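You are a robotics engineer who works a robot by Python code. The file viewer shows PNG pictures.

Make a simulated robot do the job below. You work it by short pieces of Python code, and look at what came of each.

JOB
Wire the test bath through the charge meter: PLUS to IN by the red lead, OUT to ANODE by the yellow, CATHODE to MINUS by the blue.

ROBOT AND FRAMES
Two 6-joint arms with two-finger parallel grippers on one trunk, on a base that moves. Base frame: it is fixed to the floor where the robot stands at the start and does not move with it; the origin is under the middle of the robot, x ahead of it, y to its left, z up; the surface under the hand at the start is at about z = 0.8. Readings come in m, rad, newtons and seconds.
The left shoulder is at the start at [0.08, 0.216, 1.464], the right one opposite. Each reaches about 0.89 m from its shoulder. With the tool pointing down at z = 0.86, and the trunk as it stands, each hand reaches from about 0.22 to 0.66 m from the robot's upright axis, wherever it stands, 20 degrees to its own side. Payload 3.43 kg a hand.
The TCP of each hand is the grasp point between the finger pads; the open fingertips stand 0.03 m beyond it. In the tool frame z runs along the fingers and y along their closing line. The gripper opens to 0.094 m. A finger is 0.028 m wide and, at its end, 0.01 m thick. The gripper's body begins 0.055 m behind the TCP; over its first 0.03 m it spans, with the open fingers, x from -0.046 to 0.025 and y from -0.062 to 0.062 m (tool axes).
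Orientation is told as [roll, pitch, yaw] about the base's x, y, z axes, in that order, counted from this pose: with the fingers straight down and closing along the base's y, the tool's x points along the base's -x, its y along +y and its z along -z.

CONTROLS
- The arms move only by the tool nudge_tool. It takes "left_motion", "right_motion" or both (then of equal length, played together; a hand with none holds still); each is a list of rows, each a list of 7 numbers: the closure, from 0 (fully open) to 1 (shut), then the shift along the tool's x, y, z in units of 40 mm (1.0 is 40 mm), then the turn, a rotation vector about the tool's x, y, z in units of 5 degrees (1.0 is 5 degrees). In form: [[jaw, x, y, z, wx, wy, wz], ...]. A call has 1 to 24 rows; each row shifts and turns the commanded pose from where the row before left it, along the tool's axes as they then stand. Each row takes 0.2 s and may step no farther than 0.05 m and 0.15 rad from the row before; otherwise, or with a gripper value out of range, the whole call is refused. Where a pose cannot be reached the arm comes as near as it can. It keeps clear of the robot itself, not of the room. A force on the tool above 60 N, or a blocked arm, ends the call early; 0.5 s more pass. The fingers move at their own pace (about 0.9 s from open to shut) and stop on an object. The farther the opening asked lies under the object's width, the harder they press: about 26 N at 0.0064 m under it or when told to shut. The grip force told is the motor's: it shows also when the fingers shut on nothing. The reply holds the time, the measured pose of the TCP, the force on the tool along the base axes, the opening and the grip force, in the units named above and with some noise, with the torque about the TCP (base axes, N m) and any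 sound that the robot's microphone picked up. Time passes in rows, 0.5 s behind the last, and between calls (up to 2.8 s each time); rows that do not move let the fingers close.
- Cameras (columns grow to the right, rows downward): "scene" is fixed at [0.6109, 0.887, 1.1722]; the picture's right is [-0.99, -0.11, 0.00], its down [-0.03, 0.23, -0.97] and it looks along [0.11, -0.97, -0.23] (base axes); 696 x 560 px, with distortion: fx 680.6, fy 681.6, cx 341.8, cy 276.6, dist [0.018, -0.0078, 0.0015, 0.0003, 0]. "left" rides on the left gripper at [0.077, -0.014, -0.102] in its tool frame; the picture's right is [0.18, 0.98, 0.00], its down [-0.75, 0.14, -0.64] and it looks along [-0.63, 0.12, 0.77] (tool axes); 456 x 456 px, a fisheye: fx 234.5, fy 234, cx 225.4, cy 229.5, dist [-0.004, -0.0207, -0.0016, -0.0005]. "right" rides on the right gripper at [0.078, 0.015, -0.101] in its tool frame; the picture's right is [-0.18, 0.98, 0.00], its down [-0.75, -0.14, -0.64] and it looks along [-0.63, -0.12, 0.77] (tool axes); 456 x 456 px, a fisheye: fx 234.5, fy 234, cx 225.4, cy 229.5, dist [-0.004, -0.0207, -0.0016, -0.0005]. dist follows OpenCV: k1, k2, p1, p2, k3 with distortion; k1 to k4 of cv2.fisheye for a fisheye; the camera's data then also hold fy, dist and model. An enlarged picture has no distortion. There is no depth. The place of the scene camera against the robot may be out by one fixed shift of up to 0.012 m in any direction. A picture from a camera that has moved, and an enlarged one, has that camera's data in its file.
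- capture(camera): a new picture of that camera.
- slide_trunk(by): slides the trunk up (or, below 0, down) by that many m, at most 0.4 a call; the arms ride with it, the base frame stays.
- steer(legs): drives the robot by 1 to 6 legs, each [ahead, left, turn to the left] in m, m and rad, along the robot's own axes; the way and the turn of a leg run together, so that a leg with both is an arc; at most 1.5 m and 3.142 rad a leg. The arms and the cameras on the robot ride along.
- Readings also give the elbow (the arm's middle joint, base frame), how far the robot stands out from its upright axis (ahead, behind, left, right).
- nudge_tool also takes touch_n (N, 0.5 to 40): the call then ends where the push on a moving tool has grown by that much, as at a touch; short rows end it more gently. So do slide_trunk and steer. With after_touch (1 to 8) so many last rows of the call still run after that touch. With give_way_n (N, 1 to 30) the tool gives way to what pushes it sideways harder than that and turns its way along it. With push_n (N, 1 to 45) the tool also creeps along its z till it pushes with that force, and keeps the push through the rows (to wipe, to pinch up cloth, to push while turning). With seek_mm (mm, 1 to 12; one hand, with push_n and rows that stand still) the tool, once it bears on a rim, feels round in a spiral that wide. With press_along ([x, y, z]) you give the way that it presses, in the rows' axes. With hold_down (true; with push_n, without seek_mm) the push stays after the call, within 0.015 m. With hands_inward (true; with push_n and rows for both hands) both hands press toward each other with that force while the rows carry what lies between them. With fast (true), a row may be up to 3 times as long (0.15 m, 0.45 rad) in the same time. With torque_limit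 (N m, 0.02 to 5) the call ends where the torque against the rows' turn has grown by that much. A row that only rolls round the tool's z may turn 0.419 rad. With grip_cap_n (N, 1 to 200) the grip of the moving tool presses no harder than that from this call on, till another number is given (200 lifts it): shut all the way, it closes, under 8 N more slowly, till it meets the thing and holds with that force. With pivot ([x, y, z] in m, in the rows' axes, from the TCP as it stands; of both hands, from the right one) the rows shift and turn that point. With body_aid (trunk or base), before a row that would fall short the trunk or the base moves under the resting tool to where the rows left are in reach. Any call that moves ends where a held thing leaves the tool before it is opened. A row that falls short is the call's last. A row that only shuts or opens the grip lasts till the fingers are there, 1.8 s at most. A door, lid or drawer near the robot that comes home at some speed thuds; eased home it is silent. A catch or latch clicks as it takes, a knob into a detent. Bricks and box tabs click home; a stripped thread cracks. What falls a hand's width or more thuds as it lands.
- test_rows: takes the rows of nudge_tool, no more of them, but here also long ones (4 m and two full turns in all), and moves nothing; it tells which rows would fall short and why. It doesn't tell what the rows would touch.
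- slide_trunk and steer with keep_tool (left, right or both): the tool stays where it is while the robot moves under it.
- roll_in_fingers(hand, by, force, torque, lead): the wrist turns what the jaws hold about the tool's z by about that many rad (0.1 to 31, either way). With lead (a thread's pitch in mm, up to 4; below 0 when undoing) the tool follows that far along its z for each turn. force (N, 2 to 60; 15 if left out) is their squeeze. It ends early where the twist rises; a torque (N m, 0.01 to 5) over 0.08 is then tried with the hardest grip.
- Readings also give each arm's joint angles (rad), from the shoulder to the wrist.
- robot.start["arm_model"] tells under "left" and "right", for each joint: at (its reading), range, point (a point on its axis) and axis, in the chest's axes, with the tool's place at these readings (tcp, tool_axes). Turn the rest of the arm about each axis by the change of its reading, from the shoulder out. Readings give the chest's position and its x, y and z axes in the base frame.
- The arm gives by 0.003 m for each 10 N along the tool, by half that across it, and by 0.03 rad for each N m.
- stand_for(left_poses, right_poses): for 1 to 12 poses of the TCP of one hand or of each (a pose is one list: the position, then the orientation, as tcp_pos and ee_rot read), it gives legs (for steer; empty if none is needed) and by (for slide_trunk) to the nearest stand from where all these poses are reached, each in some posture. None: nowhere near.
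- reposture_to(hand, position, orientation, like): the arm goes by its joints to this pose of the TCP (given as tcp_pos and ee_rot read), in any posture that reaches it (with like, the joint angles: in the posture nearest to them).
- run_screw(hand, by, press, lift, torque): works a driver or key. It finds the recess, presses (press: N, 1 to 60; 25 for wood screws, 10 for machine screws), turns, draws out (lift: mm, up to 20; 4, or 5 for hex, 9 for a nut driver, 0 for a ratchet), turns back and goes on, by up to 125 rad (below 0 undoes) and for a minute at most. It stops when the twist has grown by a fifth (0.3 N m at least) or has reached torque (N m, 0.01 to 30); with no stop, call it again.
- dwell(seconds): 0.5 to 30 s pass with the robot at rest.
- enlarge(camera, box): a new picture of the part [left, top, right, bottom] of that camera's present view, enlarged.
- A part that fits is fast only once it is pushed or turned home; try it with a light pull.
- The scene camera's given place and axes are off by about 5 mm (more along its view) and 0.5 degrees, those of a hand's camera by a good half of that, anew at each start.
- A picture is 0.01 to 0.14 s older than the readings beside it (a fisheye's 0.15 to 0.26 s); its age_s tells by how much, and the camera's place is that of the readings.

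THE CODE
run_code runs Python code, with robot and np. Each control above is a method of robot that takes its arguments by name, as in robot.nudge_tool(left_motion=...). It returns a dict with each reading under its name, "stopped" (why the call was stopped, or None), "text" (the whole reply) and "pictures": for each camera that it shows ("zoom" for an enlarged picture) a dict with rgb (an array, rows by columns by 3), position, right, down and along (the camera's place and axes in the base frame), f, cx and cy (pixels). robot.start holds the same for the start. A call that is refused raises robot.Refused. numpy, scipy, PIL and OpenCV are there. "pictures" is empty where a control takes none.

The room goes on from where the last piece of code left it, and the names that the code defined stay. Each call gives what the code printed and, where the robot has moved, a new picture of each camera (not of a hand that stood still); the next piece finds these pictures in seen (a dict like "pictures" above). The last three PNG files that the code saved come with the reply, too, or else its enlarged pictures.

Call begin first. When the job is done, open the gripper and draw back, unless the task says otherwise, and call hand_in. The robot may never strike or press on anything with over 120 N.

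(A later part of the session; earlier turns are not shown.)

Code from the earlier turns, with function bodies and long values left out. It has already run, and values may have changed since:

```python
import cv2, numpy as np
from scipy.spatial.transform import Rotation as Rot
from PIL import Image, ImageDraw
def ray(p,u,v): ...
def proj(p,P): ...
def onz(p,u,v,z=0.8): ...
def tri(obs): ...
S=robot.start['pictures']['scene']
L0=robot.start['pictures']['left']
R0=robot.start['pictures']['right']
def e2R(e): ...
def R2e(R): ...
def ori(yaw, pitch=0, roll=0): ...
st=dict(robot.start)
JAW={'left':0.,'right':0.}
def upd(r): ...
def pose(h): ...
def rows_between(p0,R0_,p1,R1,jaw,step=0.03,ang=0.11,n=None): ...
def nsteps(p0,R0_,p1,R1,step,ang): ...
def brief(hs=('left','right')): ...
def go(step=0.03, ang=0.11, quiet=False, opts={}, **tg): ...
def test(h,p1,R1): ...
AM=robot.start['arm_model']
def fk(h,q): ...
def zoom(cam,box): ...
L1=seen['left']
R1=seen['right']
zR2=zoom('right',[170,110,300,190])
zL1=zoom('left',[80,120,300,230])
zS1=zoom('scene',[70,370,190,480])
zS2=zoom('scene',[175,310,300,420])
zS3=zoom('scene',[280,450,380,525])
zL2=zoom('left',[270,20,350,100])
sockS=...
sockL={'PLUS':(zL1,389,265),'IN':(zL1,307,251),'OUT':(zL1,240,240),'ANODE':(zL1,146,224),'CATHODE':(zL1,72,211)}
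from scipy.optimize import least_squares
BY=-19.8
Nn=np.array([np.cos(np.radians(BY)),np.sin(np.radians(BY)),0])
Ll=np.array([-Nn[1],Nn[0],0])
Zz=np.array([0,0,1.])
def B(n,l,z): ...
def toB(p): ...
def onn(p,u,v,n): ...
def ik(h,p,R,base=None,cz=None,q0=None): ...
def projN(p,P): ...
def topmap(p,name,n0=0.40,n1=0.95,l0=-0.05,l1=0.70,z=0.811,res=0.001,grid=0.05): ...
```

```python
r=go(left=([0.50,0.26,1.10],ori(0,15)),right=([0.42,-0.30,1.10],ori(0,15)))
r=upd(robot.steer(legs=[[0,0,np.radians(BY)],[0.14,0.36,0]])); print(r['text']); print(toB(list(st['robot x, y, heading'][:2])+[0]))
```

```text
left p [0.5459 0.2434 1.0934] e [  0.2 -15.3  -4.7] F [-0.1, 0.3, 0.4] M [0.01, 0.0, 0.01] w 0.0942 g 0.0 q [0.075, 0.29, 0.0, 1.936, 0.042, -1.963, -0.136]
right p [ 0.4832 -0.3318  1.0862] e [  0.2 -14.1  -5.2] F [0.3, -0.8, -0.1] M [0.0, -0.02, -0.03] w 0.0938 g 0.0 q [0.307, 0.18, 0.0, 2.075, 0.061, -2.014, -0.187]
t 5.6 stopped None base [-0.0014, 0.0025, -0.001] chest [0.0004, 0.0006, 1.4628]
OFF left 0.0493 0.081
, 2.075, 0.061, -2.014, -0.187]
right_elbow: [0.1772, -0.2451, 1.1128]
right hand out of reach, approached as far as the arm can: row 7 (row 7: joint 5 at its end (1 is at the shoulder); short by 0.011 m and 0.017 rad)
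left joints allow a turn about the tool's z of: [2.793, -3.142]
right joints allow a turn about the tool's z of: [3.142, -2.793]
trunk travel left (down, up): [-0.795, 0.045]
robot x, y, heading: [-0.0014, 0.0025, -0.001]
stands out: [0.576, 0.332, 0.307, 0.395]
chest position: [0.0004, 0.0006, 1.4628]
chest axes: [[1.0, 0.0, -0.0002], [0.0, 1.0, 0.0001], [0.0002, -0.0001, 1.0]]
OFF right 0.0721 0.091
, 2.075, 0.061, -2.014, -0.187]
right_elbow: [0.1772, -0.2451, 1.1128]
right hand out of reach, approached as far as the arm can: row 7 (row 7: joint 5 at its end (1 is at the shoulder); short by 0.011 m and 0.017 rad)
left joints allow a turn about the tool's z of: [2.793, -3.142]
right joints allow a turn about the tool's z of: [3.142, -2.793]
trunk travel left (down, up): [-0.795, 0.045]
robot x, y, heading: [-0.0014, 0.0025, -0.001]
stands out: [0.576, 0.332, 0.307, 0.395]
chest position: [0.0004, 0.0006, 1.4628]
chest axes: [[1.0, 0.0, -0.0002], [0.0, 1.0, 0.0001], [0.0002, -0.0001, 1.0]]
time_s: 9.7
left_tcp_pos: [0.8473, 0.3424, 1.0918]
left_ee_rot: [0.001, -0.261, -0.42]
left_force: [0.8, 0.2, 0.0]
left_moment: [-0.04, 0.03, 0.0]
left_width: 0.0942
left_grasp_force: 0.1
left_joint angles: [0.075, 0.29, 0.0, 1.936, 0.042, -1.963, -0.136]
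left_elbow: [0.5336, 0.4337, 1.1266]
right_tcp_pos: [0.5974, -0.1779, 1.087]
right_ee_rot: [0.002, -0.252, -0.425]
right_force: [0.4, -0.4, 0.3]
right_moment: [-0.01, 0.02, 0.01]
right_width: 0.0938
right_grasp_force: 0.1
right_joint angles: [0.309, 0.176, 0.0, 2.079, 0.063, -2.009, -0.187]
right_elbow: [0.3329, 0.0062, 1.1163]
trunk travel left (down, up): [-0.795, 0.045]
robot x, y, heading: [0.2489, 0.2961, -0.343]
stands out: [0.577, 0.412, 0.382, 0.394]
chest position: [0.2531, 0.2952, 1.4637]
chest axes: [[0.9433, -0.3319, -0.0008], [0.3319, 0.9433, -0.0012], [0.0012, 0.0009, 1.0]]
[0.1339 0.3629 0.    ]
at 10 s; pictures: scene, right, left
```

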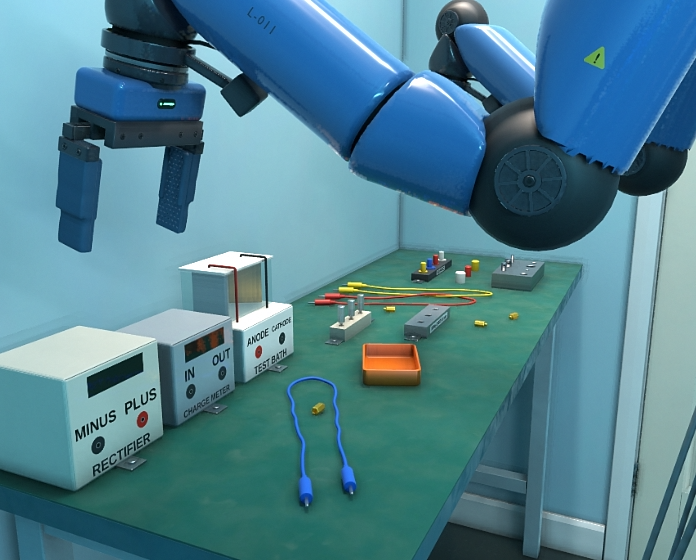

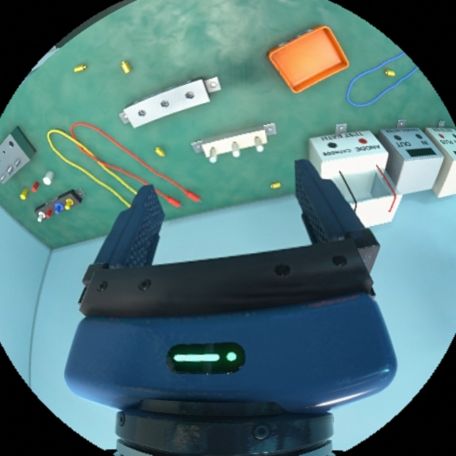

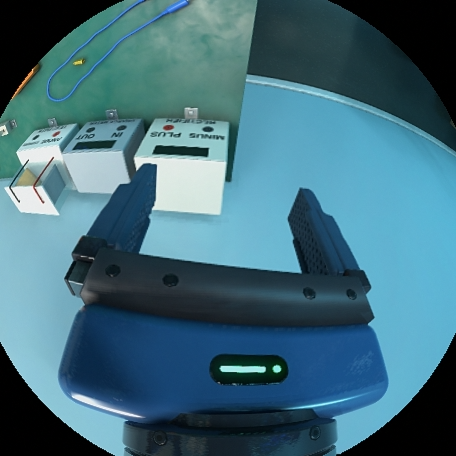

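```python
def orb(yaw,pitch=0,roll=0): return ori(yaw+BY,pitch,roll)
def chest():
    A=np.array(st['chest axes']); c=st['chest position']; return [c[0],c[1],np.arctan2(A[0][1],A[0][0])],c[2]
def chk(h,way,dz=0,verbose=False,start=None):
    b,cz=chest(); p0,R0_=pose(h) if start is None else start; q=np.array(st[h+'_joint angles']); ok=True
    rg=np.array(AM[h]['range'])
    for p1,R1_ in way:
        p1=np.array(p1,float); n=nsteps(p0,R0_,p1,R1_,0.05,0.2); rv=Rot.from_matrix(R0_.T@R1_).as_rotvec(); worst=0;mm=9
        for i in range(1,n+1):
            q,e,el=ik(h,p0+(p1-p0)*i/n,R0_@Rot.from_rotvec(rv*i/n).as_matrix(),b,cz+dz,q)
            worst=max(worst,e); m=np.minimum(q-rg[:,0],rg[:,1]-q); m[2]=9; mm=min(mm,m.min())
        if worst>0.001 or mm<0.03: ok=False
        if verbose or worst>0.001 or mm<0.03: print(h,toB(p1),'err',worst,'margin',round(mm,2),q,'elbow',el)
        p0,R0_=p1,R1_
    return ok
SOCK={'MINUS':B(.7755,.5807,.8456),'PLUS':B(.7755,.5155,.8456),'IN':B(.7755,.430,.8456),'OUT':B(.7755,.365,.8456),'ANODE':B(.7755,.280,.8456),'CATHODE':B(.7755,.216,.8456)}
def look(P,dist,yaw,pitch,roll=0):
    R=orb(yaw,pitch,roll); return (P-R[:,2]*dist,R)
viewsL=[look(B(.7755,.548,.86),0.15,0,40),look(B(.7755,.548,.86),0.13,-30,50),look(B(.7755,.47,.86),0.12,20,45),look(B(.7755,.40,.86),0.12,-10,55),look(B(.7755,.33,.86),0.18,-25,40),look(B(.7755,.25,.86),0.14,-15,50)]
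print(chk('left',viewsL,verbose=True))
```

```text
left [0.6791 0.548  0.9749] err 0 margin 0.31 [-0.1  -0.06  0.    1.85 -0.07 -1.09  0.11] elbow [0.2306 0.5783 1.0999]
left [0.6893 0.5978 0.9436] err 0 margin 0.76 [ 0.27 -0.01  0.    1.62  0.69 -1.04 -0.99] elbow [0.2469 0.5884 1.101 ]
left [0.6958 0.441  0.9449] err 0 margin 0.86 [-0.51  0.1   0.    1.54 -0.63 -1.14  0.97] elbow [0.2796 0.5449 1.1069]
left [0.6787 0.4171 0.9288] err 0 margin 0.98 [-0.43 -0.07  0.    1.59 -0.36 -0.6   0.45] elbow [0.2257 0.5754 1.0998]
left [0.6706 0.3789 0.9979] err 0 margin 0.75 [-0.42  0.03  0.    1.82  0.02 -1.15 -0.03] elbow [0.2617 0.56   1.103 ]
left [0.6719 0.2778 0.95  ] err 0 margin 0.84 [-0.72  0.13  0.    1.48 -0.46 -0.84  0.62] elbow [0.2786 0.5261 1.109 ]
True
at 10 s; pictures: none, as the robot has not moved
```

```python
from scipy import ndimage as ndi
def zoom_at(cam,full,P,half):
    u,v=proj(full,P); W,H=full['rgb'].shape[1],full['rgb'].shape[0]
    u=min(max(u,half),W-half); v=min(max(v,half),H-half)
    r=robot.enlarge(camera=cam,box=[int(u-half),int(v-half),int(u+half),int(v+half)]); z=dict(r['pictures']['zoom'])
    z['cam']=cam
    if cam!='scene': z['tool']=(np.array(st[cam+'_tcp_pos']),e2R(st[cam+'_ee_rot']))
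    return z
def panel(p,P,half=0.016,res=0.0002):
    a=np.arange(-half,half,res); G=P-a[None,:,None]*Ll-a[:,None,None]*Zz
    u,v=projN(p,G); return cv2.remap(np.ascontiguousarray(p['rgb']),u,v,cv2.INTER_LINEAR),a
def find_sock(p,P):
    im,a=panel(p,P); g=cv2.GaussianBlur(im[...,1].astype(np.float32),(0,0),1)
    lo,hi=np.percentile(g,8),np.percentile(g,75); m=ndi.binary_fill_holes(g<(lo+hi)/2); m=ndi.binary_opening(m,iterations=6)
    lab,n=ndi.label(m); best=None
    for i in range(1,n+1):
        yy,xx=np.nonzero(lab==i); A=len(xx)*0.2**2; d=2*np.sqrt(A/np.pi)
        rr=np.hypot(xx-xx.mean(),yy-yy.mean()).max()*0.4
        if 12<d<19 and rr<d*1.12 and xx.min()>0 and yy.min()>0 and xx.max()<len(a)-1 and yy.max()<len(a)-1: best=(xx.mean(),yy.mean(),d)
    if best is None: return None,im
    x,y,d=best; Q=P-(a[0]+x*0.0002)*Ll-(a[0]+y*0.0002)*Zz
    im=im.copy(); cv2.drawMarker(im,(int(round(x)),int(round(y))),(0,255,0),cv2.MARKER_CROSS,12,1)
    return Q,im
OBS=[];tiles=[]
def observe(cam,full):
    for k,P in SOCK.items():
        u,v=proj(full,P)
        if cam!='scene' and (np.hypot(u-228,v-228)>190 or v>255): continue
        z=zoom_at(cam,full,P,36 if cam!='scene' else 50)
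        Q,im=find_sock(z,P)
        if Q is not None:
            OBS.append(dict(k=k,cam=cam,o=np.array(z['position']),Q=Q,tool=z.get('tool'))); tiles.append(im); print(cam,k,toB(Q),end='; ')
    print()
def sheet(tiles,name,w=8):
    t=list(tiles)+[np.zeros_like(tiles[0])]*((-len(tiles))%w)
    Image.fromarray(np.vstack([np.hstack(t[i:i+w]) for i in range(0,len(t),w)])).save(name)
def cap(cam):
    r=robot.capture(camera=cam); p=dict(r['pictures'][cam]); p['cam']=cam
    if cam!='scene': p['tool']=pose(cam)
    return p
observe('scene',cap('scene'))
FULL=[]
for p,R in viewsL:
    go(left=(p,R),quiet=True); upd(robot.dwell(seconds=0.5)); f=cap('left'); FULL.append(f); observe('left',f)
sheet(tiles,'socks.png')
```

```text
scene MINUS [0.7755 0.581  0.8457]; scene PLUS [0.7755 0.5166 0.8466]; scene IN [0.7755 0.4332 0.8476]; scene OUT [0.7755 0.3694 0.8484]; scene ANODE [0.7755 0.2839 0.8495]; scene CATHODE [0.7755 0.2208 0.8503]; 
left IN [0.7755 0.4297 0.8399]; left OUT [0.7755 0.3664 0.841 ]; 
left IN [0.7755 0.4323 0.8389]; left OUT [0.7755 0.3699 0.8398]; left ANODE [0.7755 0.2865 0.8408]; 
left IN [0.7755 0.4262 0.8391]; left OUT [0.7755 0.3625 0.84  ]; 
left CATHODE [0.7755 0.2153 0.8391]; 
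OFF left 0.005 0.006
946, -0.1802, 1.0871]
right_ee_rot: [0.002, -0.253, -0.425]
right_force: [1.0, 0.4, -0.3]
right_moment: [0.01, 0.02, 0.0]
right_width: 0.0938
right_grasp_force: 0.0
right_joint angles: [0.309, 0.176, 0.0, 2.079, 0.063, -2.009, -0.187]
right_elbow: [0.3336, 0.0025, 1.115]
left joints allow a turn about the tool's z of: [2.967, -2.967]
trunk travel left (down, up): [-0.795, 0.045]
robot x, y, heading: [0.2488, 0.2959, -0.343]
stands out: [0.583, 0.412, 0.382, 0.395]
chest position: [0.2503, 0.2924, 1.4639]
chest axes: [[0.9432, -0.3321, -0.0002], [0.3321, 0.9432, 0.0001], [0.0001, -0.0002, 1.0]]
left IN [0.7755 0.4255 0.8401]; left OUT [0.7755 0.3616 0.8413]; left ANODE [0.7755 0.2766 0.843 ]; left CATHODE [0.7755 0.2143 0.8442];
at 22 s; pictures: scene, left, socks.png
```

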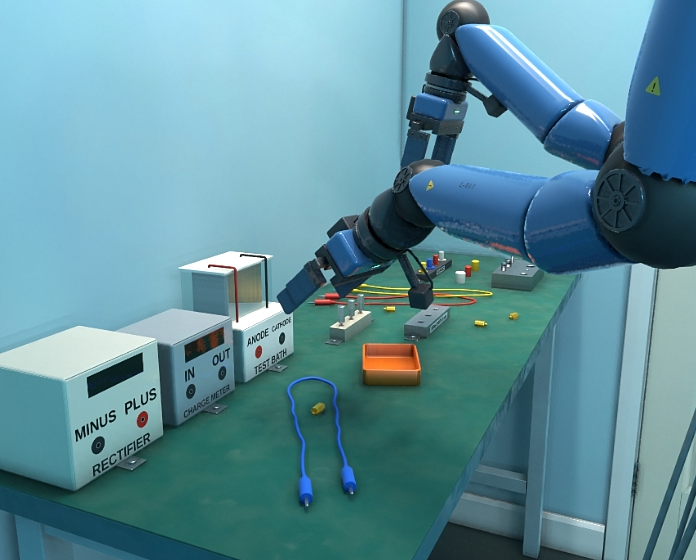

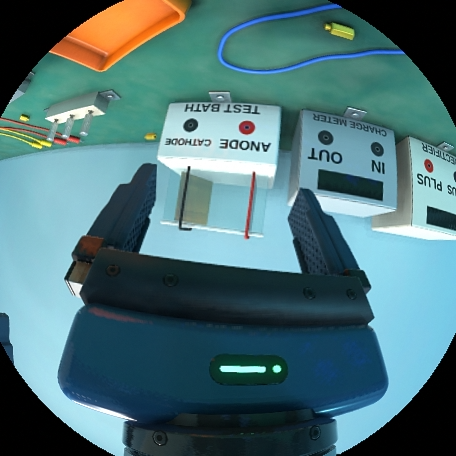

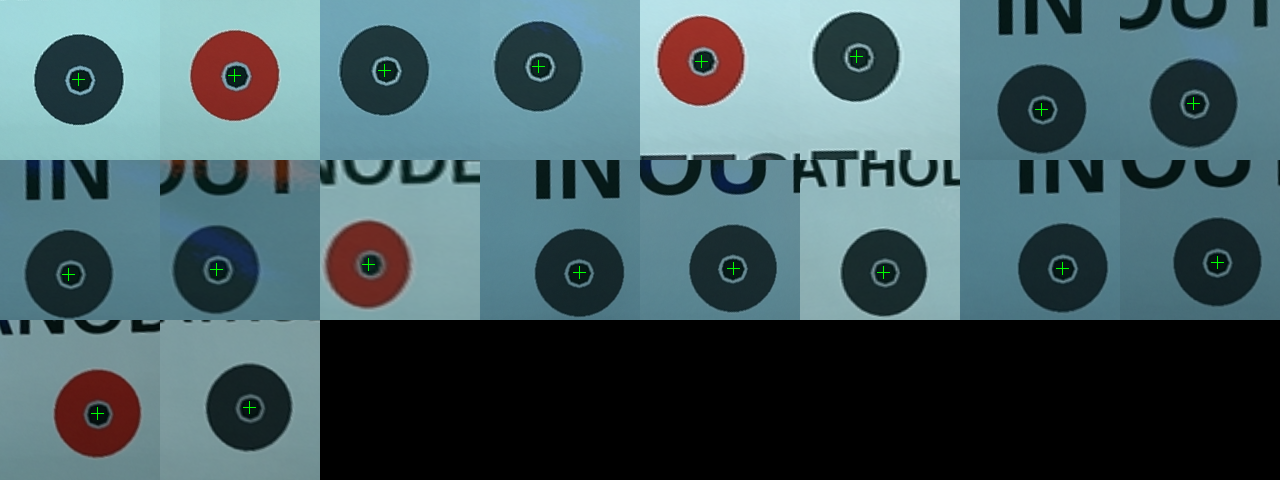

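```python
KEYS=list(SOCK)
CAL={c:np.zeros(6) for c in('left','right','scene')}
def corr(p,cam=None,cal=None):
    cam=cam or p['cam']; c=CAL[cam] if cal is None else cal
    Rt=np.eye(3) if cam=='scene' else p['tool'][1]
    dR=Rt@Rot.from_rotvec(c[3:]).as_matrix()@Rt.T; q=dict(p)
    q['position']=np.array(p['position'])+Rt@c[:3]
    for k in('right','down','along'): q[k]=dR@np.array(p[k])
    return q
def fit():
    cams=('left','right','scene')
    def unpack(x):
        n0,sl,z=x[:3]; ls=x[3:9]
        return {k:B(n0+sl*(l-0.4),l,z) for k,l in zip(KEYS,ls)},{c:x[9+6*i:15+6*i] for i,c in enumerate(cams)}
    def f(x):
        Pp,C=unpack(x); res=[]
        for ob in OBS:
            c=C[ob['cam']]; Rt=np.eye(3) if ob['cam']=='scene' else ob['tool'][1]
            o=ob['o']+Rt@c[:3]; w=ob['Q']-ob['o']; w=Rt@Rot.from_rotvec(c[3:]).as_matrix()@Rt.T@w/np.linalg.norm(w)
            d=Pp[ob['k']]-o; res+=list((d-w*(d@w))/(0.0002 if ob['cam']=='scene' else 0.0006))
        for c in cams:
            res+=list(C[c][:3]/(0.008 if c=='scene' else 0.003))+list(C[c][3:]/(0.009 if c=='scene' else 0.005))
        return np.array(res)
    x0=np.r_[0.7755,0,0.843,[toB(SOCK[k])[1] for k in KEYS],np.zeros(18)]
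    s=least_squares(f,x0,x_scale=0.001); Pp,C=unpack(s.x); cov=np.linalg.inv(s.jac.T@s.jac)
    print('n0,slope,z',s.x[:3],'sd',np.sqrt(np.diag(cov))[:9]); 
    for k in KEYS: print(k,toB(Pp[k]))
    for c in cams: print(c,C[c])
    rr=np.linalg.norm(s.fun[:3*len(OBS)].reshape(-1,3),axis=1); print('res(sigma)',np.round(rr,1))
    SOCK.update(Pp); CAL.update(C)
fit()
def observe(cam,full):
    for k,P in SOCK.items():
        u,v=proj(full,P)
        if cam!='scene' and (np.hypot(u-228,v-228)>190 or v>255): continue
        z=zoom_at(cam,full,P,36 if cam!='scene' else 50); zc=corr(z)
        Q,im=find_sock(zc,P)
        if Q is not None:
            o,w=ray(z,*proj(zc,Q))
            OBS.append(dict(k=k,cam=cam,o=o,Q=o+w*0.2,tool=z.get('tool'))); tiles.append(im); print(cam,k,np.round((toB(Q)-toB(P))[1:]*1000,1),end='; ')
    print()
more=[look(B(.7755,.40,.86),0.11,25,30),look(B(.7755,.50,.86),0.09,0,35),look(B(.7755,.55,.86),0.10,-25,30,20),look(B(.7755,.50,.85),0.09,10,55,-20),look(B(.7755,.55,.86),0.14,0,60)]
print(chk('left',more,verbose=True))
```

```text
n0,slope,z [ 0.7805 -0.019   0.8351] sd [0.0009 0.0041 0.0024 0.0014 0.0013 0.0012 0.0011 0.0012 0.0012]
MINUS [0.7771 0.5787 0.8351]
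PLUS [0.7783 0.5126 0.8351]
IN [0.78   0.4267 0.8351]
OUT [0.7812 0.3606 0.8351]
ANODE [0.7829 0.2716 0.8351]
CATHODE [0.7842 0.2056 0.8351]
left [ 0.0009 -0.0004 -0.0016 -0.0015  0.0024  0.0005]
right [-0.  0. -0. -0. -0. -0.]
scene [-0.002   0.0002 -0.0053  0.0029  0.0034  0.0023]
res(sigma) [0.  0.  0.1 0.1 0.1 0.1 0.2 0.4 0.1 0.2 0.2 0.2 0.4 0.8 0.2 0.2 0.1 0.3]
left [0.7257 0.3768 0.9553] err 0 margin 0.64 [-0.53  0.37  0.    1.31 -0.43 -1.37  0.98] elbow [0.356  0.4935 1.1373]
left [0.7239 0.5    0.9337] err 0 margin 0.74 [-0.2   0.12  0.    1.55 -0.12 -1.07  0.22] elbow [0.2924 0.5606 1.1071]
left [0.7177 0.5443 0.9414] err 0 margin 0.92 [-0.12  0.09  0.    1.61 -0.14 -1.09 -0.39] elbow [0.2814 0.5682 1.1046]
left [0.6998 0.5046 0.8985] err 0 margin 0.96 [-0.2  -0.07  0.    1.47 -0.27 -0.42  0.74] elbow [0.226  0.5734 1.0984]
left [0.6543 0.55   0.93  ] err 0 margin 0.87 [-0.1  -0.23  0.    1.7  -0.2  -0.43  0.23] elbow [0.1659 0.5804 1.1013]
True
at 22 s; pictures: none, as the robot has not moved
```

```python
tiles=[]
for p,R in more:
    go(left=(p,R),quiet=True); upd(robot.dwell(seconds=0.5)); f=cap('left'); FULL.append(f); observe('left',f)
fit(); sheet(tiles,'socks.png')
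```

```text
left MINUS [ 2.4 -3.6]; left PLUS [ 2.  -3.6]; left IN [ 1.7 -3.5]; left OUT [ 1.2 -3.5]; left ANODE [ 0.6 -3.4]; 
left MINUS [-0.6 -0.2]; left PLUS [-0.  -0.1]; left IN [0.7 0.1]; left OUT [1.2 0.2]; 
left MINUS [0.1 1.5]; left PLUS [0.5 1.6]; left OUT [1.5 2.1]; left ANODE [2.  2.3]; 
left PLUS [ 0.1 -0.7]; left IN [ 0.7 -0.4]; 
left MINUS [ 0.9 -0.4]; left PLUS [ 1.3 -0.1]; left IN [1.8 0.4]; 
n0,slope,z [ 0.7793 -0.0145  0.8359] sd [0.0004 0.0025 0.0008 0.0005 0.0005 0.0005 0.0005 0.0006 0.0007]
MINUS [0.7768 0.5763 0.8359]
PLUS [0.7777 0.5102 0.8359]
IN [0.779  0.4243 0.8359]
OUT [0.7799 0.3581 0.8359]
ANODE [0.7812 0.2693 0.8359]
CATHODE [0.7822 0.2034 0.8359]
left [ 0.0018 -0.0041 -0.0033 -0.0055 -0.0015  0.0034]
right [ 0.  0. -0. -0. -0. -0.]
scene [-0.0027  0.0001 -0.0035  0.0038  0.0022 -0.0003]
res(sigma) [0.  0.  0.1 0.3 0.1 0.  0.8 0.5 1.1 0.7 0.5 1.7 1.3 1.2 0.7 0.6 0.8 1.1
 0.8 1.1 1.1 1.1 1.4 1.1 1.  0.5 1.  0.3 0.3 0.4 0.5 0.7 1.  1.3 1.5 1.9]
at 35 s; pictures: scene, left, socks.png
```

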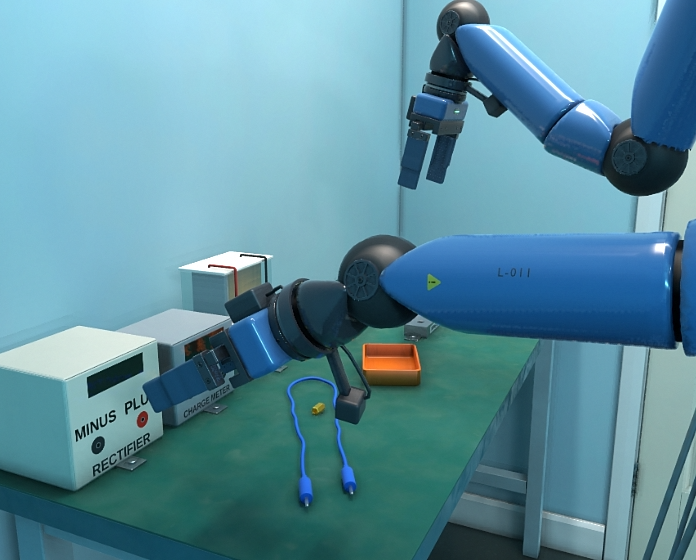

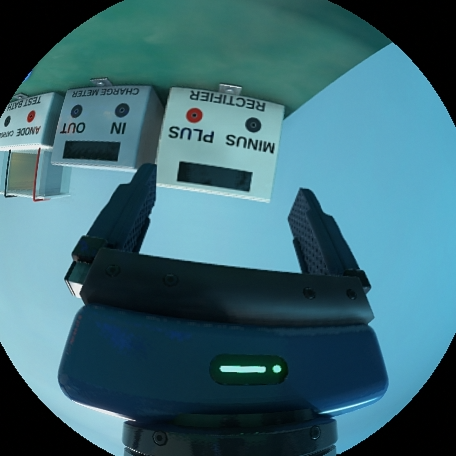

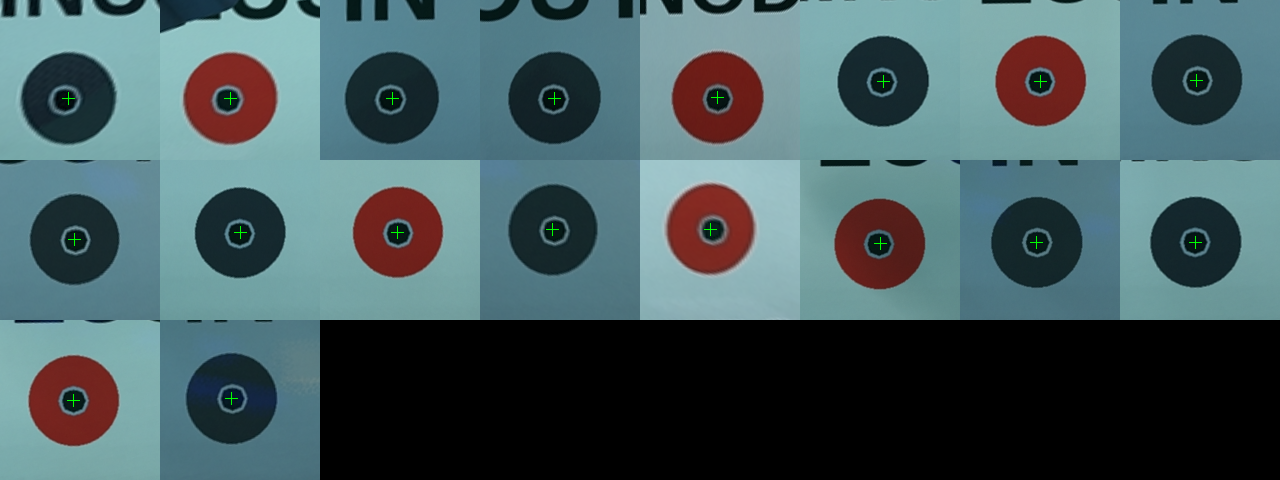

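```python
ZT=0.801
def hdir(yaw): return B(np.cos(np.radians(yaw)),np.sin(np.radians(yaw)),0)
def grasp_pose(F,yaw,th,back=0.032,zc=None):
    R=orb(yaw,th); C=np.array(F)-hdir(yaw)*back; C[2]=(ZT+0.001) if zc is None else zc
    return C-0.03*R[:,2]-0.014*R[:,0],R
FA=B(0.560,0.528,0.807)
pg,Rg=grasp_pose(FA,121,15)
way=[(B(0.60,0.52,0.96),orb(0,15)),(pg+[0,0,0.09],Rg),(pg,Rg)]
if chk('left',way,verbose=True):
    go(left=way[0],quiet=True); go(left=(*way[1],0.66)); upd(robot.dwell(seconds=0.5))
    f=cap('left'); z=zoom_at('left',f,FA,60)
```

```text
left [0.6  0.52 0.96] err 0 margin 0.4 [-0.18 -0.04  0.    1.9  -0.04 -1.61  0.17] elbow [0.237  0.5742 1.1009]
left [0.5735 0.5055 0.9246] err 0 margin 0.09 [-0.3   0.13  0.    1.59 -0.19 -1.92  2.36] elbow [0.2952 0.5534 1.1102]
left [0.5735 0.5055 0.8346] err 0 margin 0.23 [-0.3   0.16  0.    1.27 -0.17 -1.63  2.42] elbow [0.3048 0.5505 1.1127]
left p [0.7107 0.2816 0.924 ] e [  0.  -15.4 101.6] F [-0.7, 0.5, 0.2] M [0.01, 0.0, 0.0] w 0.0327 g 0.0 q [-0.302, 0.133, 0.0, 1.597, -0.188, -1.925, 2.363]
t 41.0 stopped None base [0.2488, 0.296, -0.343] chest [0.2508, 0.2944, 1.4642]
at 42 s; pictures: scene, left, 119_zoom.png
```

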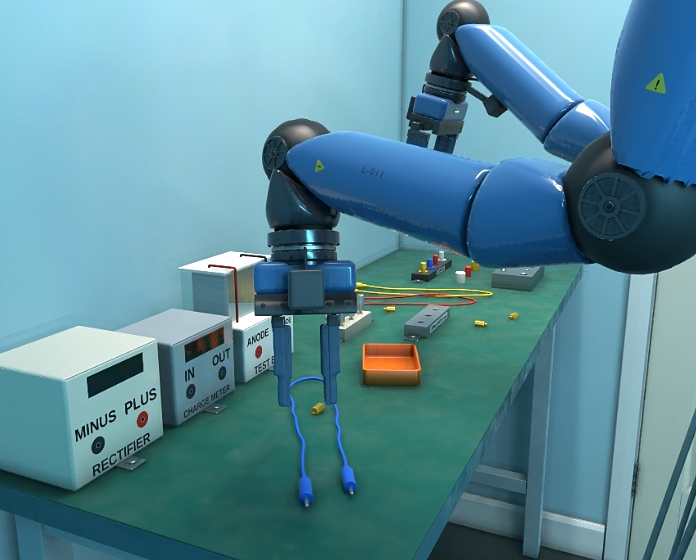

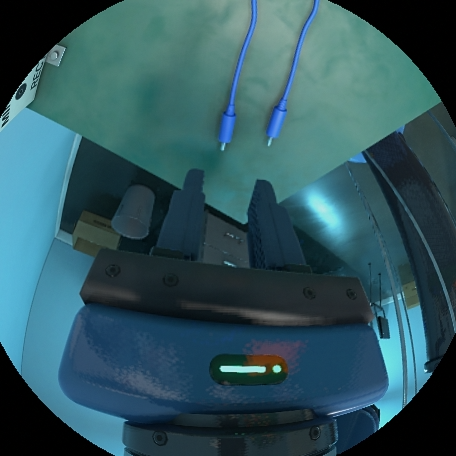

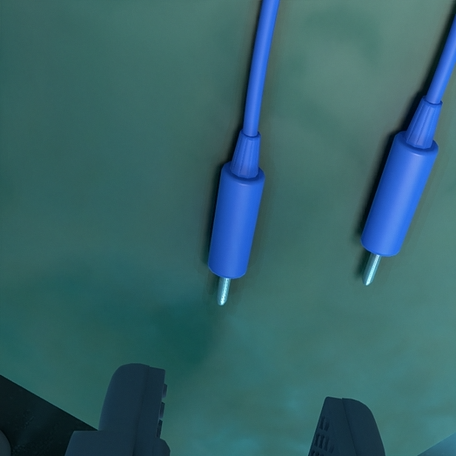

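```python
def cmask(im,col):
    h=cv2.cvtColor(im,cv2.COLOR_RGB2HSV).astype(int); H,Sa,V=h[...,0],h[...,1],h[...,2]
    if col=='blue': return (H>104)&(H<125)&(Sa>110)&(V>75)
    if col=='red': return ((H<10)|(H>168))&(Sa>90)&(V>55)
    if col=='yellow': return (H>18)&(H<40)&(Sa>100)&(V>70)
def find_plug(zc,C0,yaw0,col,name='plug.png',zz=None):
    d=hdir(yaw0); e=np.cross(Zz,d); res=0.0002; a=np.arange(-0.04,0.04,res); C0=np.array(C0,float); C0[2]=ZT+0.006 if zz is None else zz
    G=C0-a[:,None,None]*d-a[None,:,None]*e
    u,v=projN(zc,G); im=cv2.remap(np.ascontiguousarray(zc['rgb']),u,v,cv2.INTER_LINEAR)
    m=ndi.binary_fill_holes(ndi.binary_closing(cmask(im,col),iterations=3)).astype(np.uint8)
    k=cv2.getStructuringElement(cv2.MORPH_ELLIPSE,(49,49)); mo=cv2.morphologyEx(m,cv2.MORPH_OPEN,k)
    lab,n=ndi.label(mo); cs=ndi.center_of_mass(mo,lab,range(1,n+1)); i=int(np.argmin([np.hypot(c[0]-200,c[1]-200) for c in cs]))
    yy,xx=np.nonzero(lab==i+1); c=np.array([yy.mean(),xx.mean()]); w,V=np.linalg.eigh(np.cov(yy,xx)); ax=V[:,1]; ax=ax if ax[0]<0 else -ax
    C=C0-(a[0]+c[0]*res)*d-(a[0]+c[1]*res)*e; dd=-ax[0]*d-ax[1]*e; yaw=np.degrees(np.arctan2(dd@Ll,dd@Nn))
    t=(yy-c[0])*ax[0]+(xx-c[1])*ax[1]; s=-(yy-c[0])*ax[1]+(xx-c[1])*ax[0]
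    print(col,'centre',toB(C),'yaw',round(yaw,1),'len',round(np.ptp(t)*.2,1),'wid',round(np.ptp(s)*.2,1))
    o=im.copy(); cv2.drawContours(o,cv2.findContours((lab==i+1).astype(np.uint8),cv2.RETR_EXTERNAL,cv2.CHAIN_APPROX_NONE)[0],-1,(255,255,255),1)
    for tt in(-75,75,135): cv2.drawMarker(o,(int(c[1]+ax[1]*tt),int(c[0]+ax[0]*tt)),(0,255,0),cv2.MARKER_CROSS,12,1)
    if name: Image.fromarray(o).save(name)
    return C+0.015*hdir(yaw),yaw
def overlay(zc,h,name,extra=[],scale=2):
    p,R=pose(h); w=st[h+'_width']/2; I=Image.fromarray(zc['rgb']); I=I.resize((I.width*scale,I.height*scale),Image.BICUBIC); d=ImageDraw.Draw(I)
    for s in(-1,1):
        pts=[p+R@np.array(c) for c in((0.014,s*w,0),(0.014,s*w,0.03),(-0.014,s*w,0.03),(-0.014,s*w,0))]
        d.line([tuple((proj(zc,q)+.5)*scale) for q in pts],fill=(255,255,0))
        d.line([tuple((proj(zc,p+R@np.array(c))+.5)*scale) for c in((0.014,s*w,0.03),(0.014,s*(w+.01),0.03),(0.014,s*(w+.01),0.0))],fill=(255,128,0))
    for q in extra:
        u,v=(proj(zc,q)+.5)*scale; d.line([(u-5,v),(u+5,v)],fill=(0,255,0)); d.line([(u,v-5),(u,v+5)],fill=(0,255,0))
    I.save(name)
FA,yA=find_plug(corr(z),FA-0.015*hdir(121),121,'blue')
FB,yB=find_plug(corr(z),B(0.538,0.48,0),121,'blue',None)
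p,R=pose('left'); z2=zoom_at('left',f,p+R[:,2]*0.02,60); overlay(corr(z2),'left','ov.png')
```

```text
blue centre [0.5704 0.5186 0.807 ] yaw 122.2 len 37.8 wid 12.5
blue centre [0.5417 0.4816 0.807 ] yaw 122.8 len 37.1 wid 13.0
at 42 s; pictures: plug.png, ov.png
```

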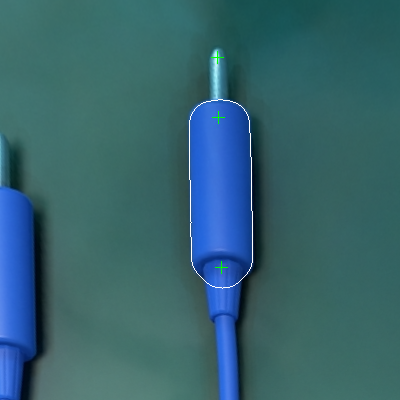

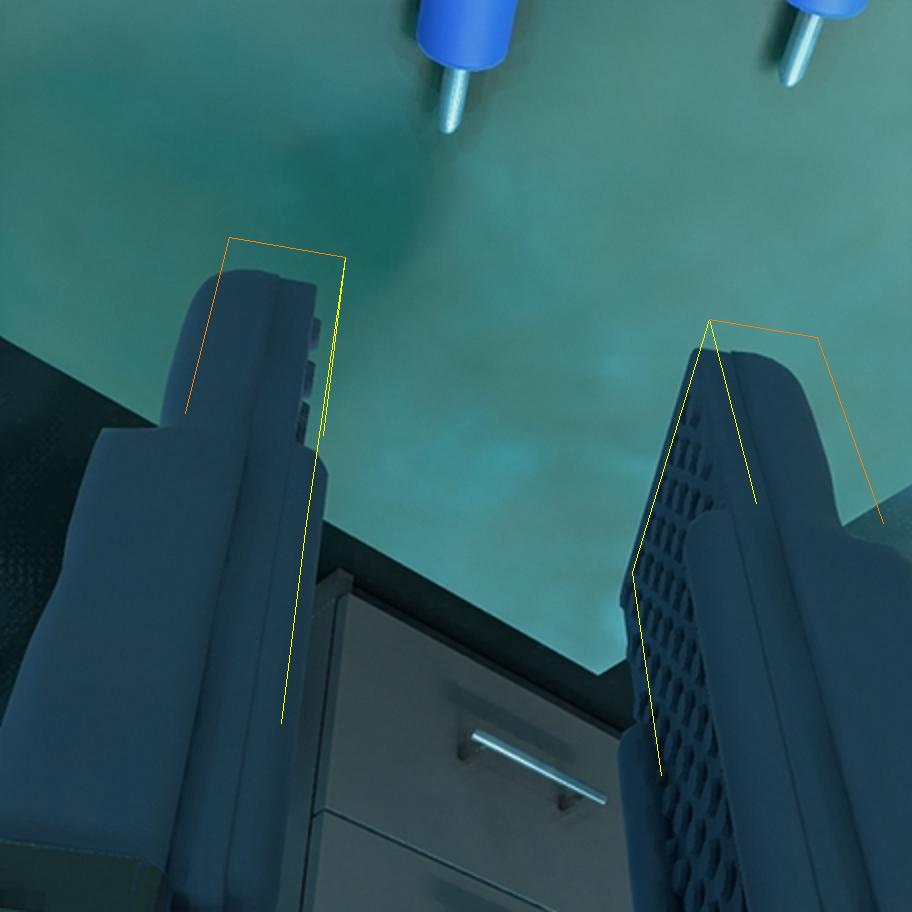

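```python
FOBS={'left':[],'right':[]}
def add_finger(h,z,uv1,uv2,w):
    p,R=z['tool']
    for uv,s in((uv1,-1),(uv2,1)):
        o,d=ray(z,*uv); FOBS[h].append((R.T@(o-p),R.T@d,s*w/2))
add_finger('left',z2,(316/2-.5,285/2-.5),(695/2-.5,349/2-.5),st['left_width'])
def fit():
    cams=('left','right','scene')
    def unpack(x):
        n0,sl,z=x[:3]; ls=x[3:9]
        return {k:B(n0+sl*(l-0.4),l,z) for k,l in zip(KEYS,ls)},{c:x[9+6*i:15+6*i] for i,c in enumerate(cams)}
    def f(x):
        Pp,C=unpack(x); res=[]
        for ob in OBS:
            c=C[ob['cam']]; Rt=np.eye(3) if ob['cam']=='scene' else ob['tool'][1]
            o=ob['o']+Rt@c[:3]; w=ob['Q']-ob['o']; w=Rt@Rot.from_rotvec(c[3:]).as_matrix()@Rt.T@w/np.linalg.norm(w)
            d=Pp[ob['k']]-o; res+=list((d-w*(d@w))/(0.0002 if ob['cam']=='scene' else 0.0007))
        for c in cams:
            res+=list(C[c][:3]/(0.008 if c=='scene' else 0.003))+list(C[c][3:]/(0.009 if c=='scene' else 0.005))
        for h in FOBS:
            ys=[];xs=[]
            for o,d,y in FOBS[h]:
                o=o+C[h][:3]; d=Rot.from_rotvec(C[h][3:]).apply(d); q=o+d*(0.0295-o[2])/d[2]; ys.append(q[1]); xs.append(q[0])
            if ys: res+=[np.mean(ys)/0.0002,(np.mean(xs)-0.0125)/0.001]
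        return np.array(res)
    x0=np.r_[0.779,0,0.836,[toB(SOCK[k])[1] for k in KEYS],np.zeros(18)]
    s=least_squares(f,x0,x_scale=0.001); Pp,C=unpack(s.x); cov=np.linalg.inv(s.jac.T@s.jac)
    print('n0,slope,z',s.x[:3],'sd',np.sqrt(np.diag(cov))[:9]); 
    for k in KEYS: print(k,toB(Pp[k]))
    for c in cams: print(c,C[c])
    rr=np.linalg.norm(s.fun[:3*len(OBS)].reshape(-1,3),axis=1); print('res(sigma)',np.round(rr,1),s.fun[-4:])
    SOCK.update(Pp); CAL.update(C)
fit()
FA,yA=find_plug(corr(z),FA-0.015*hdir(121),121,'blue',None)
pg,Rg=grasp_pose(FA,yA,15,back=0.033)
go(left=(pg+[0,0,0.02],Rg),quiet=True); go(left=(pg+[0,0,0.012],Rg))
r=go(left=(pg+[0,0,-0.008],Rg),step=0.002,opts=dict(touch_n=3))
p,R=pose('left'); print('corner z',(p+0.03*R[:,2]+0.014*R[:,0])[2])
```

```text
n0,slope,z [ 0.7792 -0.0128  0.8352] sd [0.0004 0.0027 0.0007 0.0004 0.0004 0.0004 0.0004 0.0006 0.0007]
MINUS [0.7769 0.5773 0.8352]
PLUS [0.7778 0.5111 0.8352]
IN [0.7789 0.4251 0.8352]
OUT [0.7797 0.3589 0.8352]
ANODE [0.7809 0.27   0.8352]
CATHODE [0.7817 0.2042 0.8352]
left [ 0.002  -0.0022 -0.0029 -0.0022 -0.0002  0.0056]
right [ 0. -0. -0.  0.  0.  0.]
scene [-0.0023  0.0021 -0.0034  0.0043  0.002  -0.0012]
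res(sigma) [0.  0.  0.1 0.3 0.  0.1 0.9 0.8 0.9 0.7 0.7 1.2 0.9 1.1 0.8 0.8 1.  1.1
 1.2 1.4 1.3 1.4 1.5 0.9 0.7 0.4 0.8 0.5 0.5 0.9 1.  0.3 0.6 1.1 1.3 1.6] [ 0.2268 -0.138  -0.7468 -0.821 ]
blue centre [0.5698 0.5175 0.807 ] yaw 122.0 len 37.6 wid 12.5
left p [0.7149 0.2817 0.8479] e [ -0.3 -14.9 102.3] F [0.1, -0.6, 0.0] M [-0.01, 0.0, 0.0] w 0.0327 g 0.0 q [-0.295, 0.157, 0.0, 1.323, -0.176, -1.672, 2.419]
t 43.1 stopped None base [0.2487, 0.296, -0.343] chest [0.251, 0.2943, 1.4642]
STOP stopped in row 9 (left hand): the force on the tool changed by as much as was asked; the commanded pose now lies on the row's line, as far along as the tool got
left p [0.7146 0.2822 0.8335] e [ -0.3 -15.  102.3] F [-0.8, 0.0, 1.6] M [-0.04, 0.05, 0.0] w 0.0327 g 0.1 q [-0.295, 0.168, 0.0, 1.262, -0.175, -1.623, 2.428]
t 45.3 stopped stopped in row 9 (left hand): the force on the tool changed by as much as was asked; the commanded pose now lies on the row's line, as far along as the tool got base [0.2488, 0.296, -0.343] chest [0.2506, 0.2945, 1.4642]
OFF left 0.0069 0.005
0.0
right_joint angles: [0.309, 0.176, 0.0, 2.079, 0.063, -2.009, -0.187]
right_elbow: [0.3363, 0.0062, 1.1158]
left joints allow a turn about the tool's z of: [5.411, -0.524]
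trunk travel left (down, up): [-0.795, 0.045]
robot x, y, heading: [0.2488, 0.296, -0.343]
stands out: [0.533, 0.412, 0.382, 0.395]
chest position: [0.2506, 0.2945, 1.4642]
chest axes: [[0.9432, -0.3321, -0.0001], [0.3321, 0.9432, 0.0001], [0.0001, -0.0001, 1.0]]
stopped in row 9 (left hand): the force on the tool changed by as much as was asked; the commanded pose now lies on the row's line, as far along as the tool got
corner z 0.8008979662345408
at 45 s; pictures: scene, left
```

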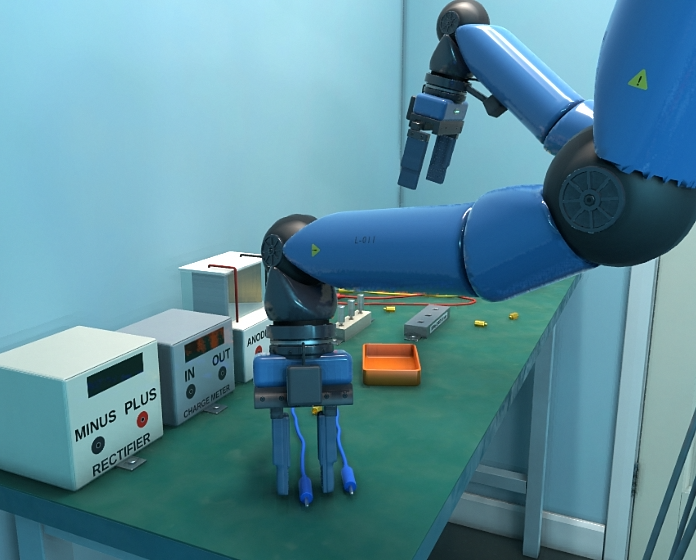

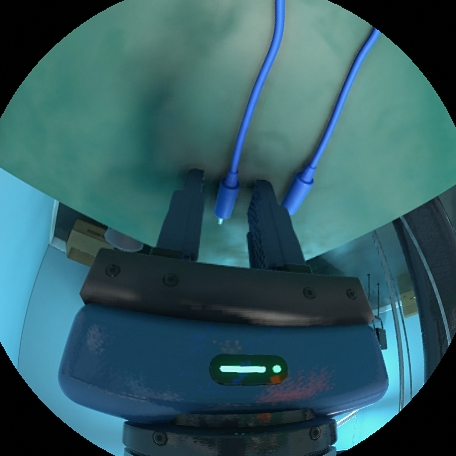

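```python
def jaw(**js):
    for h,j in js.items(): JAW[h]=j
    r=upd(robot.nudge_tool(**{h+'_motion':[[j,0,0,0,0,0,0]] for h,j in js.items()})); brief(tuple(js)); return r
def rel(h,d,**kw):
    p,R=pose(h); return go(**{h:(p+np.array(d),None)},**kw)
rel('left',[0,0,0.001],quiet=True)
f=cap('left'); z=zoom_at('left',f,FA-0.015*hdir(yA),40); overlay(corr(z),'left','ov.png',[FA,FA+0.014*hdir(yA),FA-0.032*hdir(yA)],scale=1)
jaw(left=1.0)
f=cap('left'); z=zoom_at('left',f,FA-0.015*hdir(yA),40); overlay(corr(z),'left','ov2.png',[FA,FA+0.014*hdir(yA),FA-0.032*hdir(yA)],scale=1)
zs=zoom('scene',[255,445,365,530]); Image.fromarray(zs['rgb']).save('zs.png')
```

```text
left p [0.7156 0.2836 0.8357] e [  0.2 -15.  102.1] F [0.2, 0.0, 0.1] M [-0.01, 0.0, 0.02] w 0.0109 g 25.7 q [-0.291, 0.169, 0.0, 1.265, -0.169, -1.634, 2.421]
t 46.8 stopped None base [0.2487, 0.296, -0.343] chest [0.2507, 0.2945, 1.4642]
at 47 s; pictures: scene, left, ov.png, ov2.png, zs.png
```

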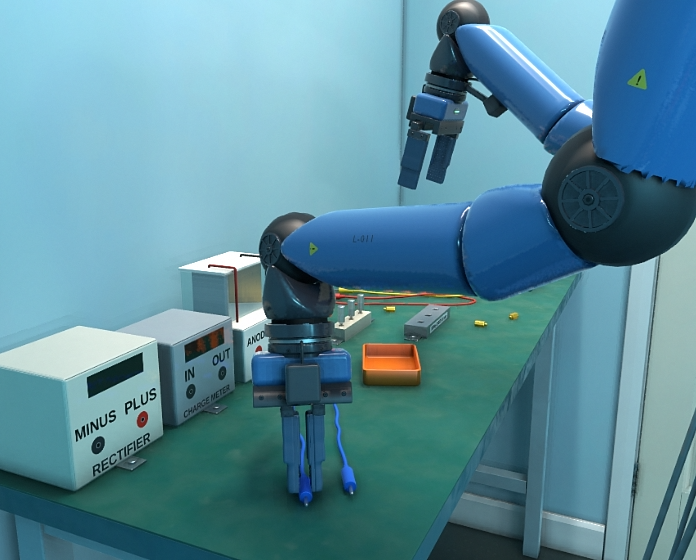

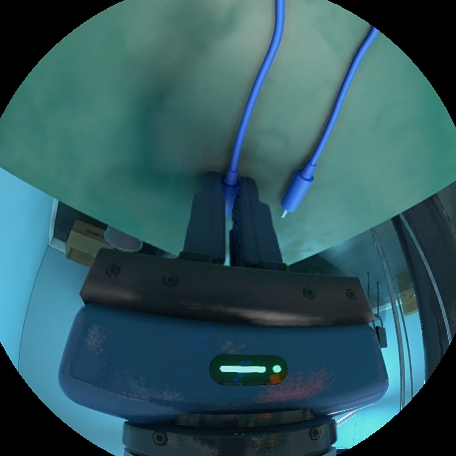

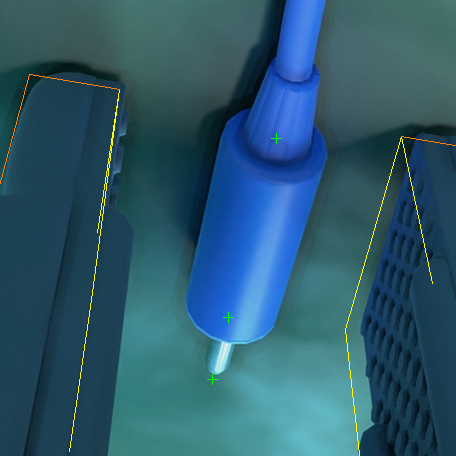

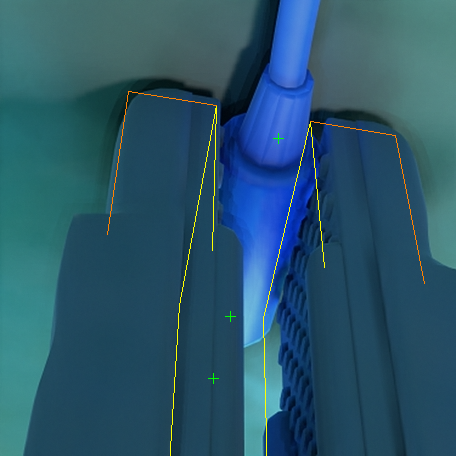

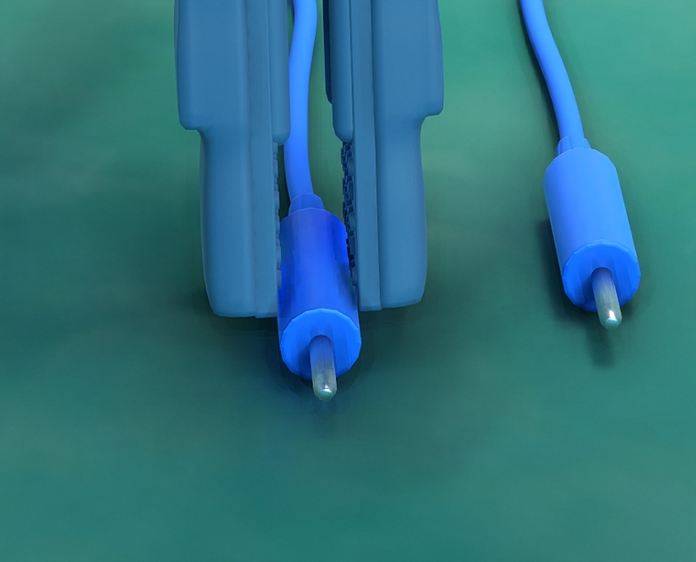

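```python
p,R=pose('left'); GR={'left':(R.T@(FA-p),R.T@hdir(yA))}   # plug front and direction in tool frame
print(GR)
way=[(B(0.60,0.47,0.90),orb(115,15)),(B(0.645,0.41,0.98),orb(65,25)),(B(0.70,0.34,1.06),orb(10,40))]
way2=[(B(0.715,0.29,1.14),orb(-10,55)),(B(0.66,0.29,1.19),orb(-20,65)),(B(0.58,0.33,1.21),orb(-25,70))]
print(chk('left',way+way2,verbose=True))
```

```text
{'left': (array([-0.0176,  0.0018,  0.0345]), array([-0.9659,  0.0002,  0.259 ]))}
left [0.6  0.47 0.9 ] err 0 margin 0.2 [-0.37  0.23  0.    1.39 -0.19 -1.81  2.35] elbow [0.3245 0.536  1.1198]
left [0.645 0.41  0.98 ] err 0 margin 0.17 [-0.57  0.31  0.    1.48 -0.45 -1.83  1.59] elbow [0.3389 0.5001 1.1311]
left [0.7  0.34 1.06] err 0 margin 0.24 [-0.64  0.28  0.    1.7  -0.49 -1.46  0.73] elbow [0.3231 0.4984 1.126 ]
left [0.715 0.29  1.14 ] err 0 margin 0.62 [-0.66  0.27  0.    1.84 -0.41 -1.24  0.43] elbow [0.3193 0.4971 1.1252]
left [0.66 0.29 1.19] err 0 margin 0.45 [-0.7   0.12  0.    2.12 -0.34 -1.15  0.29] elbow [0.2757 0.5272 1.109 ]
left [0.58 0.33 1.21] err 0 margin 0.15 [-0.72 -0.13  0.    2.42 -0.3  -1.09  0.24] elbow [0.2062 0.5852 1.1003]
True
at 47 s; pictures: none, as the robot has not moved
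```

```python
def path(h,way,step=0.02,ang=0.1,**opts):
    p0,R0_=pose(h); rows=[]
    for p1,R1_ in way:
        rows+=rows_between(p0,R0_,np.array(p1,float),R1_,JAW[h],step,ang); p0,R0_=np.array(p1,float),R1_
    for i in range(0,len(rows),24):
        r=upd(robot.nudge_tool(**{h+'_motion':rows[i:i+24]},**opts))
        if r['stopped'] or 'out of reach' in r['text']: print('STOP',r['text'][-700:]); break
    brief((h,)); print('at',toB(pose(h)[0])); return r
rel('left',[0,0,0.02],quiet=True,step=0.01)
r=path('left',way)
```

```text
left p [0.7731 0.0833 1.0609] e [ -0.3 -40.2  -9.5] F [0.2, 0.0, -0.1] M [-0.03, 0.01, 0.03] w 0.0109 g 25.2 q [-0.641, 0.272, 0.0, 1.709, -0.487, -1.464, 0.733]
t 52.8 stopped None base [0.2488, 0.2959, -0.343] chest [0.2508, 0.2944, 1.4642]
at [0.6992 0.3403 1.0609]
at 53 s; pictures: scene, left
```

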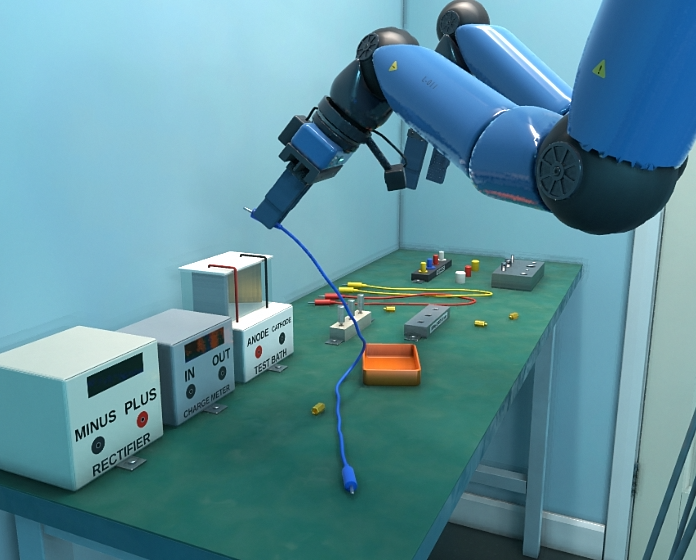

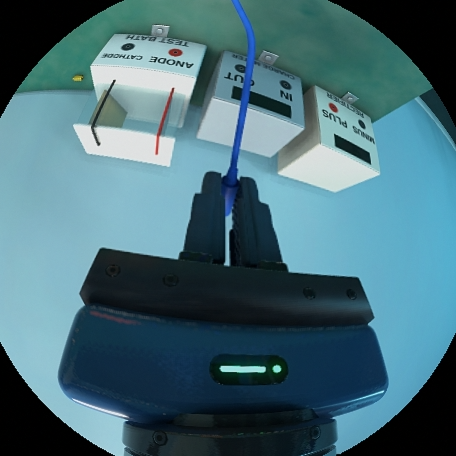

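```python
fr=cap('right'); Image.fromarray(fr['rgb']).resize((912,912),Image.BICUBIC).save('r.png'); zs=zoom('scene',[220,180,440,510]); Image.fromarray(zs['rgb']).save('zs.png')
```

```text
at 53 s; pictures: r.png, zs.png
```

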